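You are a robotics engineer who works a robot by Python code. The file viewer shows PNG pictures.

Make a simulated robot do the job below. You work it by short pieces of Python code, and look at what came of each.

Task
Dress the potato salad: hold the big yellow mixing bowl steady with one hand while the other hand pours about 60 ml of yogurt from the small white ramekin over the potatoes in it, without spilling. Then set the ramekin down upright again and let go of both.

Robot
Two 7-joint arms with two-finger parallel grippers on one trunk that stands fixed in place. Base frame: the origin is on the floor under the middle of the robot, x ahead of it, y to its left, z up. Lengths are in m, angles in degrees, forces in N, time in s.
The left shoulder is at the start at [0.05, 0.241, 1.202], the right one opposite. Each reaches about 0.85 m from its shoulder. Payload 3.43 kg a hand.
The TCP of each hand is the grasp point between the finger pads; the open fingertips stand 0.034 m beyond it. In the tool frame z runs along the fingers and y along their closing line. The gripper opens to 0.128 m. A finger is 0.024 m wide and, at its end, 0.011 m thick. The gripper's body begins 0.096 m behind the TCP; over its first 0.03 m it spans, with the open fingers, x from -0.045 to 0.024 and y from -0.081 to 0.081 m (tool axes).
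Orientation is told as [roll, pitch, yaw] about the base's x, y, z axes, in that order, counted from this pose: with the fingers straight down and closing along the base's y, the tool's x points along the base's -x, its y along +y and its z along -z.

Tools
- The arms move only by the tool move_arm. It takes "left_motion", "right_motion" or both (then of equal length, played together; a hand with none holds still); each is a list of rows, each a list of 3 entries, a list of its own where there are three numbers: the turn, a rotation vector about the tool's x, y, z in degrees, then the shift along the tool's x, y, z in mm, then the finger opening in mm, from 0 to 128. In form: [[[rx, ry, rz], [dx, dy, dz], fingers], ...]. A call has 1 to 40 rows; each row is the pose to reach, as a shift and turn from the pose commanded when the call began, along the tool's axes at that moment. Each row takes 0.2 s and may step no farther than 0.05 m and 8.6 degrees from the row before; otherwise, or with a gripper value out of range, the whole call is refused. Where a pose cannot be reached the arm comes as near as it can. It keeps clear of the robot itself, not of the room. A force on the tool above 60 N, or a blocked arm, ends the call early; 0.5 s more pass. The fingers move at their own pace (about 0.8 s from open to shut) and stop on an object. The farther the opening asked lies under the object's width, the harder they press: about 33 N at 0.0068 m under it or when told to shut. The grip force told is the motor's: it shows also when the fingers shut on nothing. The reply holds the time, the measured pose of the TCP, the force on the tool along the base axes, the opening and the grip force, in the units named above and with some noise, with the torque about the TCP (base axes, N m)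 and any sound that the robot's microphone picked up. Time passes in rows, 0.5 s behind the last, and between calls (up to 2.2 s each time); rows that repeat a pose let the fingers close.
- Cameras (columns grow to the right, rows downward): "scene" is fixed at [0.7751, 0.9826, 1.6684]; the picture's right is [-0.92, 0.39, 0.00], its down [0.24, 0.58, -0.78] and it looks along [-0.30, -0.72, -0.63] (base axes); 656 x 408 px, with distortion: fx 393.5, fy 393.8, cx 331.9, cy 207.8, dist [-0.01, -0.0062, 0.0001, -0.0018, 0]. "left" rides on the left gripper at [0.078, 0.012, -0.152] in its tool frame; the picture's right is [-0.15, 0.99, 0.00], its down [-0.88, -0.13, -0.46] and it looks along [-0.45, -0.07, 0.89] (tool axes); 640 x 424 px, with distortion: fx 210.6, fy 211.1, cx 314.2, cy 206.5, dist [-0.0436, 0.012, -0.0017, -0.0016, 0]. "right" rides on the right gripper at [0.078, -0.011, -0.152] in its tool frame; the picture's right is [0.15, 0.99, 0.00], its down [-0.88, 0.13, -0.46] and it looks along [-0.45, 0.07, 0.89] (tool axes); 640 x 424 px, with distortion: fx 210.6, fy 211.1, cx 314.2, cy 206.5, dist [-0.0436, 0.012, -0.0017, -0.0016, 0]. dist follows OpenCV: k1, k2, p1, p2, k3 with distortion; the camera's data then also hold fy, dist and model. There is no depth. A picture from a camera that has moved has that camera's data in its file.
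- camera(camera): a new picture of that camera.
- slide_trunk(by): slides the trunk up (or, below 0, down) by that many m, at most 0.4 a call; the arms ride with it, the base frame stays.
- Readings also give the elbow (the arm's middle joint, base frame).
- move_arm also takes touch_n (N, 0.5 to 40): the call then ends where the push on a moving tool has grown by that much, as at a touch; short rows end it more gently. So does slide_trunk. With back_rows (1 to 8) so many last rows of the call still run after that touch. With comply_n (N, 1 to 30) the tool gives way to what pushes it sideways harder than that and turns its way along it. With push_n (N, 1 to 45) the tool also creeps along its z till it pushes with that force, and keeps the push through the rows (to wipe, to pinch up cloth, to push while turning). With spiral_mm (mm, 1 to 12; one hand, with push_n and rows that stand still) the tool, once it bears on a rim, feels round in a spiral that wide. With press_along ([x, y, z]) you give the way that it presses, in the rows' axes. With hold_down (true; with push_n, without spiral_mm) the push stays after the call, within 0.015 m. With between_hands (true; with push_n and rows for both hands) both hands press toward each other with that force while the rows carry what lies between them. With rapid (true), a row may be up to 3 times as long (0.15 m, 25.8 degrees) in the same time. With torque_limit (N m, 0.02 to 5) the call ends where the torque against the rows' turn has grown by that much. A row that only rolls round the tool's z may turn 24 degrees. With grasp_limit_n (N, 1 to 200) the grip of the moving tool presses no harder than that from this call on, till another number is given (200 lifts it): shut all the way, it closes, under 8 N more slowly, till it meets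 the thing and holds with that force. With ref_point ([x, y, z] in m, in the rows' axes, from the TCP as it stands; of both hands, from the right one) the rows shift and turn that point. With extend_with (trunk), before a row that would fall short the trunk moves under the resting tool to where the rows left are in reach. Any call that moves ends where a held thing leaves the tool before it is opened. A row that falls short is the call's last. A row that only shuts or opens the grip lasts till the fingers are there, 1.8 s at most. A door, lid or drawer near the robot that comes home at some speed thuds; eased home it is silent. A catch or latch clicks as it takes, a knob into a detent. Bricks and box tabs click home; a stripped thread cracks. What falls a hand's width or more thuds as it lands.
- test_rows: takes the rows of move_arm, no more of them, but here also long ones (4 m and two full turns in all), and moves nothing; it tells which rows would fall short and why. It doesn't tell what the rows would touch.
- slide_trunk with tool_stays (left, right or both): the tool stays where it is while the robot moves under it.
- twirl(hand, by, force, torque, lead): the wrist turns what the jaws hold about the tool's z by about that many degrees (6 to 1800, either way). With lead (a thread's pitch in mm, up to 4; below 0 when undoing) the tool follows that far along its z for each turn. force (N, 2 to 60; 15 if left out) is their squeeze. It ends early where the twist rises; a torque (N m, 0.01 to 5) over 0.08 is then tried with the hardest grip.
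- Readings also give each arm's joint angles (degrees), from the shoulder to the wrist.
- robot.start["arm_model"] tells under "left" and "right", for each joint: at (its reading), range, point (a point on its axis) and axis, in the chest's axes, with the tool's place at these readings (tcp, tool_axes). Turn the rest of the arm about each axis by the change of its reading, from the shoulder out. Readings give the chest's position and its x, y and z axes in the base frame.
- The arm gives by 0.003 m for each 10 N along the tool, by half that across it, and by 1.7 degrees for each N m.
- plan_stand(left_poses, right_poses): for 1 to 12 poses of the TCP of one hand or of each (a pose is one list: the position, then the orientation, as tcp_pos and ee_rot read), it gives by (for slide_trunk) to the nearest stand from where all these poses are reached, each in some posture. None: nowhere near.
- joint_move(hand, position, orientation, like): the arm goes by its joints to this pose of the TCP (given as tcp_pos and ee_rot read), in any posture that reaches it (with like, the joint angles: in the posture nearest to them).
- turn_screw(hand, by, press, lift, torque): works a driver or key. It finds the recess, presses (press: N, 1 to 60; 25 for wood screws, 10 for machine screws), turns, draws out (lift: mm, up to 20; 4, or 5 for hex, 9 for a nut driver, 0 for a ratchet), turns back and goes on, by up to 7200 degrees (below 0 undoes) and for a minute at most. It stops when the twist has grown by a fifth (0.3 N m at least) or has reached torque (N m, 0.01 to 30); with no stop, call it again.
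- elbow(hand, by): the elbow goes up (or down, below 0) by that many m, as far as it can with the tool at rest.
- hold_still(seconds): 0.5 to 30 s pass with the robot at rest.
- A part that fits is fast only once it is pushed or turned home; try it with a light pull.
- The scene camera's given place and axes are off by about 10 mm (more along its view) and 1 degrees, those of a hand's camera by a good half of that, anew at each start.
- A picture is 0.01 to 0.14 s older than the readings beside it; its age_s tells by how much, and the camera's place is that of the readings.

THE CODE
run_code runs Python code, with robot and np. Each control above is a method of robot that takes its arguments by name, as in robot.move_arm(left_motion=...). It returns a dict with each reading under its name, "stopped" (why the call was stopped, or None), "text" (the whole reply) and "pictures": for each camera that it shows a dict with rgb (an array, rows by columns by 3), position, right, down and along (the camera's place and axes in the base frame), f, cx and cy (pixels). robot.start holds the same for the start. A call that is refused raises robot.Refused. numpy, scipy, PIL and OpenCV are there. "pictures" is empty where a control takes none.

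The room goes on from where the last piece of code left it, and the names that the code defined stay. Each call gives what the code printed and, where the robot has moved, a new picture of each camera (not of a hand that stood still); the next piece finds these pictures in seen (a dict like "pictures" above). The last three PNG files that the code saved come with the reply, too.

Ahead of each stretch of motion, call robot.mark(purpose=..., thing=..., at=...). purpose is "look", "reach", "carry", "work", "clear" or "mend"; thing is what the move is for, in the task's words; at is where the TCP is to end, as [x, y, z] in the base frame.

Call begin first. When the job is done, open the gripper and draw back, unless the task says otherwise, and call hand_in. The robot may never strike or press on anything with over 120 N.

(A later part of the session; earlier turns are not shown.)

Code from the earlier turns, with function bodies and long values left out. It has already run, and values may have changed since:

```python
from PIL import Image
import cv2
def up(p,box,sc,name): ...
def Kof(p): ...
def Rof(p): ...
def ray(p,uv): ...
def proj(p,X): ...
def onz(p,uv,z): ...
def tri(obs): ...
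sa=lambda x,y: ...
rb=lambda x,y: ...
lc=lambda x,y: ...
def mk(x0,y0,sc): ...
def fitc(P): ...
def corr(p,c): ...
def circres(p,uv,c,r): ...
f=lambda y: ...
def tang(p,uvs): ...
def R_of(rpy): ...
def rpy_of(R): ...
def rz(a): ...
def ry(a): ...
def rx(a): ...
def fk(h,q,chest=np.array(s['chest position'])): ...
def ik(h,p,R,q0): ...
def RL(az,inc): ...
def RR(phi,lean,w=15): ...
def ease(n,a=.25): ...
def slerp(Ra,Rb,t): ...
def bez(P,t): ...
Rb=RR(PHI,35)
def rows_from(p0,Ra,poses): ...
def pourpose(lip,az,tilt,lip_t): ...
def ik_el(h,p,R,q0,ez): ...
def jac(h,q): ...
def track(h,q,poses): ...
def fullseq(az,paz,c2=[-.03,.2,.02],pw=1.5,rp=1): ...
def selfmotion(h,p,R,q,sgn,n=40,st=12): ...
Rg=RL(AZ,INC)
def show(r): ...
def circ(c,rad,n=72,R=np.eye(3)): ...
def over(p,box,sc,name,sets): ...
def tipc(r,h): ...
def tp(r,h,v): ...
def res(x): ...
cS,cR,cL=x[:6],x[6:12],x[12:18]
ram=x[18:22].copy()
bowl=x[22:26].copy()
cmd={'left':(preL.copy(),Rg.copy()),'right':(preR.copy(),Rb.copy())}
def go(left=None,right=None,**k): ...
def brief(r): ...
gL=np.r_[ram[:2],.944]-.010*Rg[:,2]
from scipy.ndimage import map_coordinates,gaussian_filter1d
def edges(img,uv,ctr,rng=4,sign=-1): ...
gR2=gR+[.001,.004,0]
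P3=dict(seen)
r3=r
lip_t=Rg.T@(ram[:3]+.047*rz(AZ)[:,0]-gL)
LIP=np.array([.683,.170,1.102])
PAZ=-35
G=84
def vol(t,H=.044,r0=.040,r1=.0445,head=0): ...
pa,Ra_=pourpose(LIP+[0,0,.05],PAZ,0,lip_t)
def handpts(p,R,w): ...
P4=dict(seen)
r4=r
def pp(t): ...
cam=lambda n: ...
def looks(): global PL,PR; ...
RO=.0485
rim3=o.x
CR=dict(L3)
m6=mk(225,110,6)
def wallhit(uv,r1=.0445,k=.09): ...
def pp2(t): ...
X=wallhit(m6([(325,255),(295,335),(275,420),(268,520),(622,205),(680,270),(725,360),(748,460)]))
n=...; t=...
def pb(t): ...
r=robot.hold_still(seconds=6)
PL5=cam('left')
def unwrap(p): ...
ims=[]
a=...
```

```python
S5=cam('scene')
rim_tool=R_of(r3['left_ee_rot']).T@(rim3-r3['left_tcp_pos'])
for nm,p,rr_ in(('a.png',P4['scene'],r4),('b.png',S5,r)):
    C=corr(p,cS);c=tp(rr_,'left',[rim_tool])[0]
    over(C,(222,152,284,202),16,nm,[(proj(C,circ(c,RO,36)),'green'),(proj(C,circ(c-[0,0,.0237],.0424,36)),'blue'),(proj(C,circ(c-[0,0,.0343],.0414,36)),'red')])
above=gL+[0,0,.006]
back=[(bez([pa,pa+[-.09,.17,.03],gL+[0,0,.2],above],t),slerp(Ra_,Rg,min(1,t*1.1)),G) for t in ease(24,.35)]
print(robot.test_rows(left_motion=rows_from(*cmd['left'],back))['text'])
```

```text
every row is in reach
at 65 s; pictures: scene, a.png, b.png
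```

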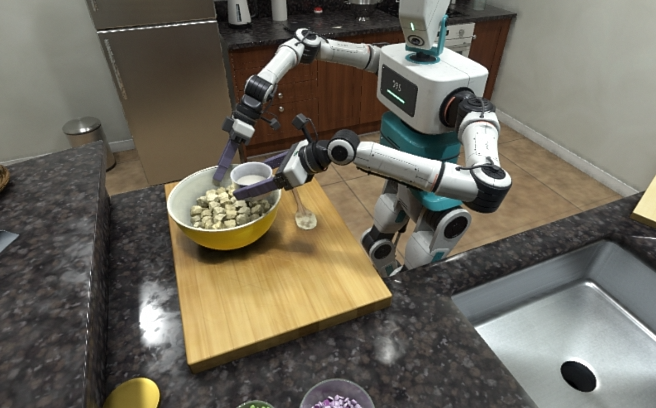

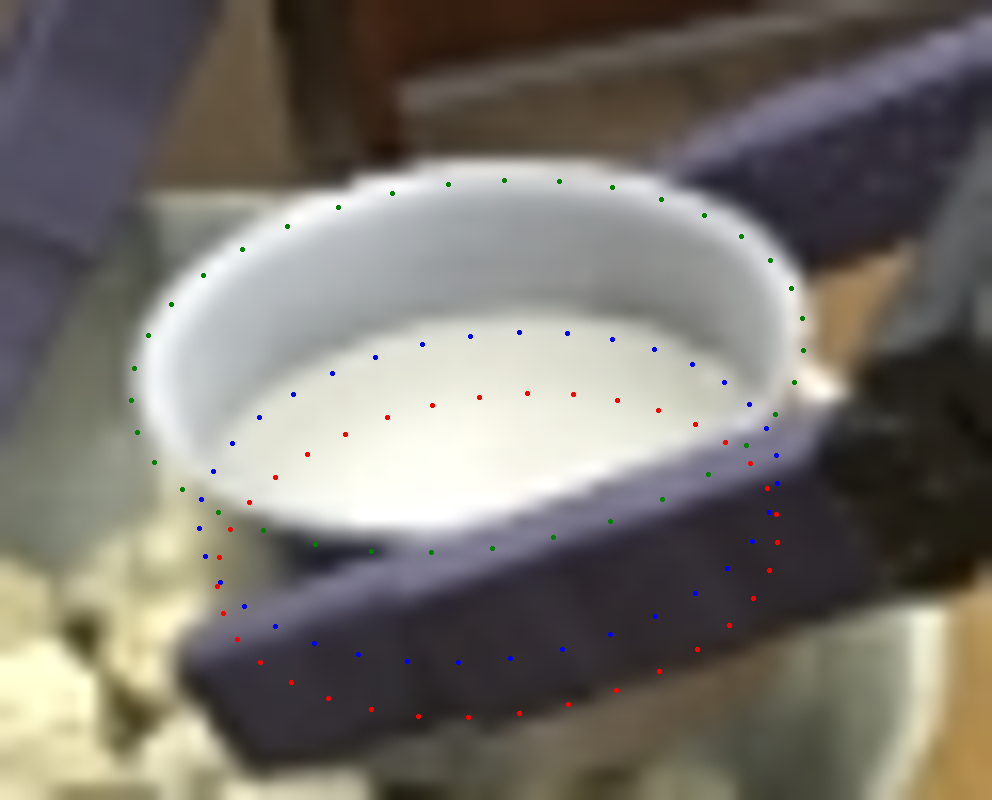

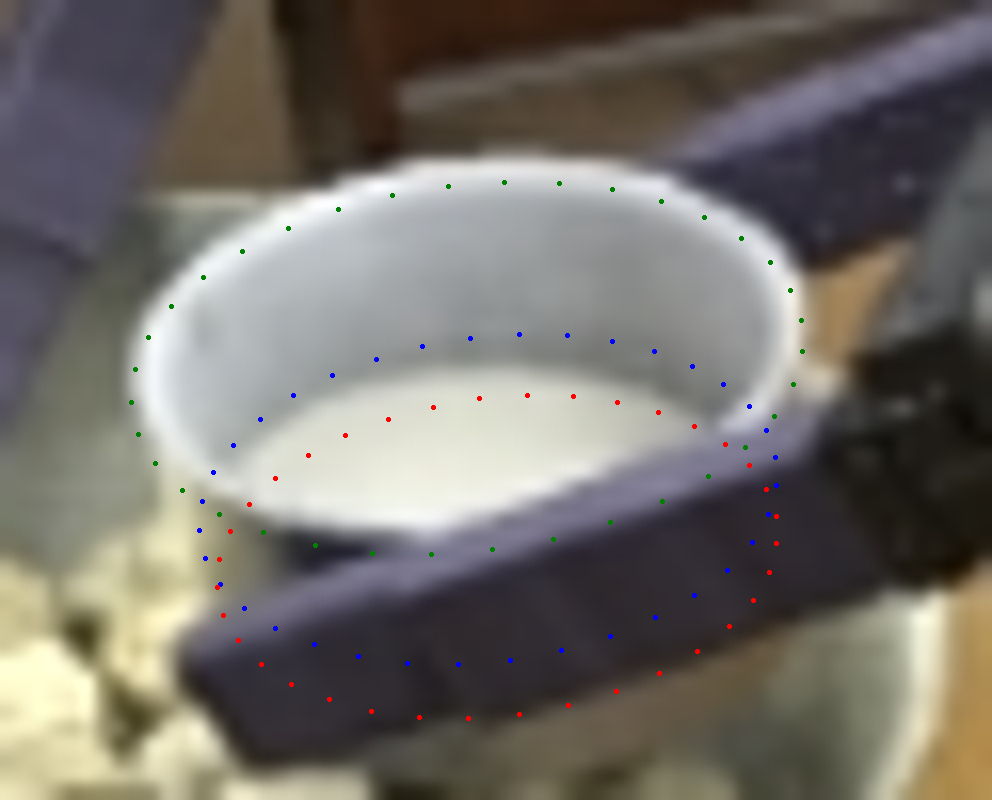

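```python
robot.mark(purpose='carry',thing='small white ramekin',at=gL.round(3).tolist())
r=go(left=back);brief(r)
if not r['stopped']:
    r=go(left=[(above-[0,0,.002*k],Rg,G) for k in range(1,6)],touch_n=2.5);brief(r)
```

```text
t 70.5 stopped None
  left [0.4333, 0.6202, 0.9561] [-0.3, 62.0, 164.7] F [0.2, 0.6, -2.5] T [-0.04, 0.0, -0.03] 0.0948 31.8 [101.5, 105.8, -122.7, 81.3, -17.9, 35.5, -89.0]
  right [0.6937, 0.0135, 1.0695] [17.7, -33.5, -13.1] F [0.0, 0.6, 2.9] T [-0.11, 0.07, -0.07] 0.0079 18.9 [107.6, 3.9, -112.3, 58.4, -88.0, 52.1, -113.2]
   left joints allow a turn about the tool's z of: [110.0, -290.0]
t 72.1 stopped stopped in row 5 (left hand): the force on the tool changed by as much as was asked; the commanded pose now lies on the row's line, as far along as the tool got
  left [0.4333, 0.6207, 0.9497] [-0.1, 61.9, 164.8] F [0.5, 0.4, -2.4] T [-0.01, 0.03, 0.03] 0.0948 31.5 [102.3, 105.4, -124.5, 80.6, -16.4, 35.4, -90.6]
  right [0.6937, 0.0135, 1.0695] [17.7, -33.5, -13.1] F [-0.5, 0.3, 0.4] T [0.07, -0.11, -0.02] 0.0079 19.1 [107.7, 3.8, -112.3, 58.4, -88.0, 52.2, -113.1]
   left joints allow a turn about the tool's z of: [110.0, -290.0]
   stopped in row 5 (left hand): the force on the tool changed by as much as was asked; the commanded pose now lies on the row's line, as far along as the tool got
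at 72 s; pictures: scene, left
```

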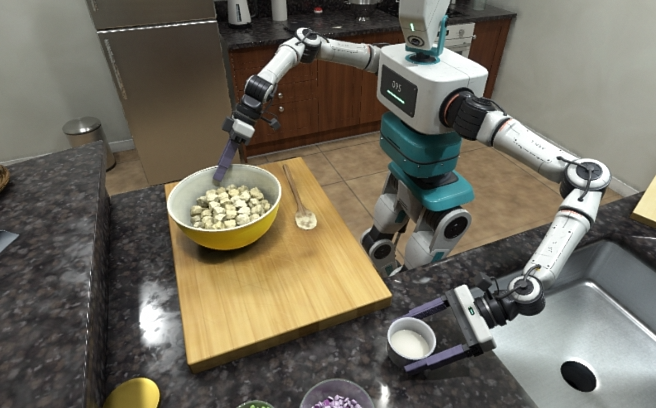

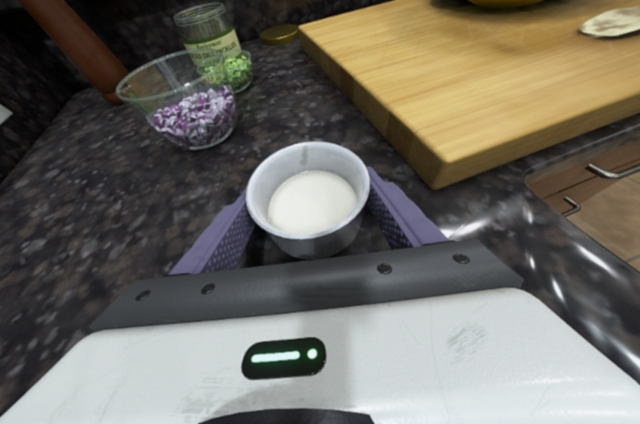

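```python
pL=cmd['left'][0]-[0,0,.0013];RLc=cmd['left'][1]
outL=pL-.11*Rg[:,2]+[0,0,.08];outR=gR2-.13*Rb[:,2]+[0,-.02,.02]
robot.mark(purpose='clear',thing='small white ramekin and big yellow mixing bowl',at=outL.round(3).tolist())
E=ease(10,.4)
l=[(pL,RLc,w) for w in(G,G,104,118,128,128,128)]+[(bez([pL,pL-.06*Rg[:,2]+[0,0,.02],outL],t),RLc,128) for t in E]
rr=[(gR2,Rb,w) for w in(0,0,22,38,50,50,50)]+[(bez([gR2,gR2-.09*Rb[:,2],outR],t),Rb,50) for t in E]
r=go(left=l,right=rr);brief(r)
Sf=cam('scene');C=corr(Sf,cS)
over(C,(140,130,460,408),4,'a.png',[(proj(C,circ(bowl[:3],bowl[3],36)),'red'),(proj(C,circ(ram[:3],ram[3],18)),'red')])
```

```text
t 76.8 stopped None
  left [0.3388, 0.6453, 1.0787] [-0.4, 61.9, 164.6] F [-0.3, 0.6, 0.1] T [0.01, -0.05, -0.02] 0.1277 0.2 [85.5, 122.2, -90.8, 88.1, -29.9, 52.3, -72.7]
  right [0.6189, -0.0306, 1.1939] [17.7, -33.2, -13.1] F [0.9, -0.1, -1.3] T [0.01, -0.01, 0.02] 0.0499 0.0 [123.5, 17.2, -106.7, 78.6, -83.5, 63.6, -109.3]
   left joints allow a turn about the tool's z of: [120.0, -300.0]
   right joints allow a turn about the tool's z of: [300.0, -60.0]
at 77 s; pictures: scene, right, left, a.png
```

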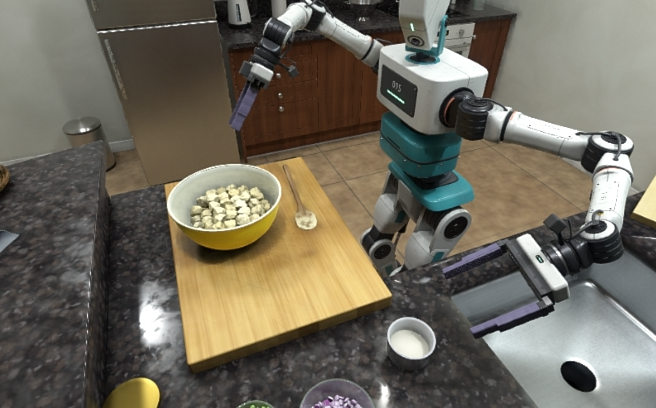

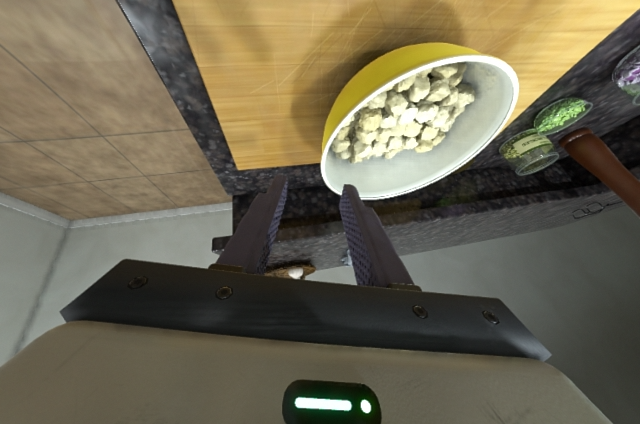

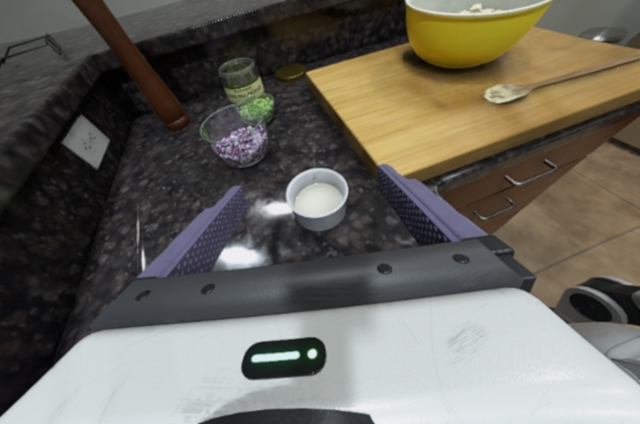

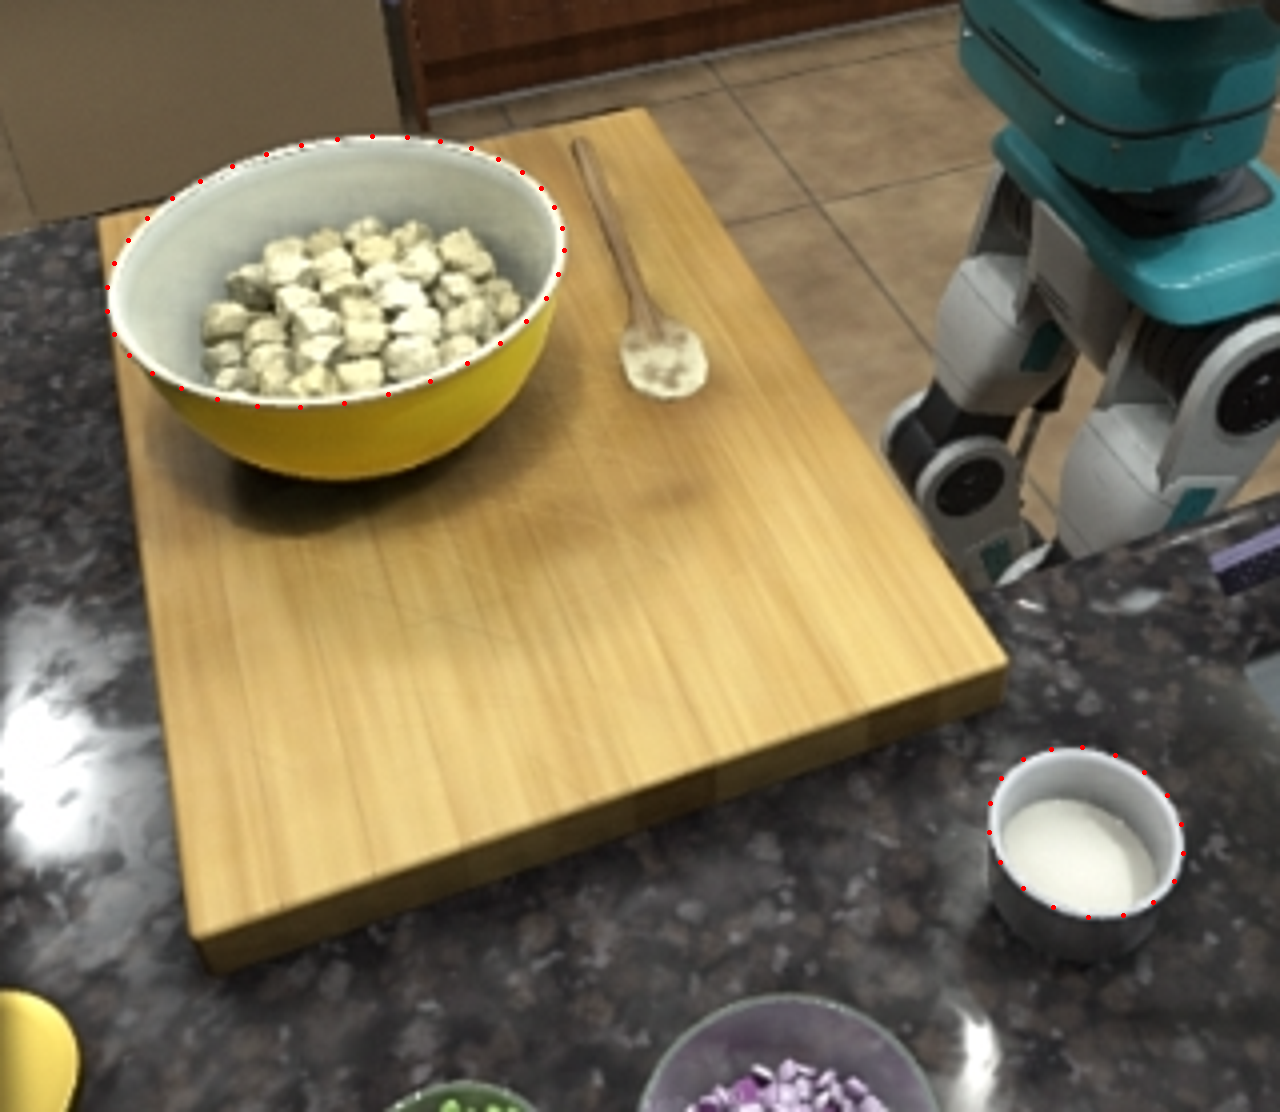

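Request:
hand_in()

```text
Handed in.
```

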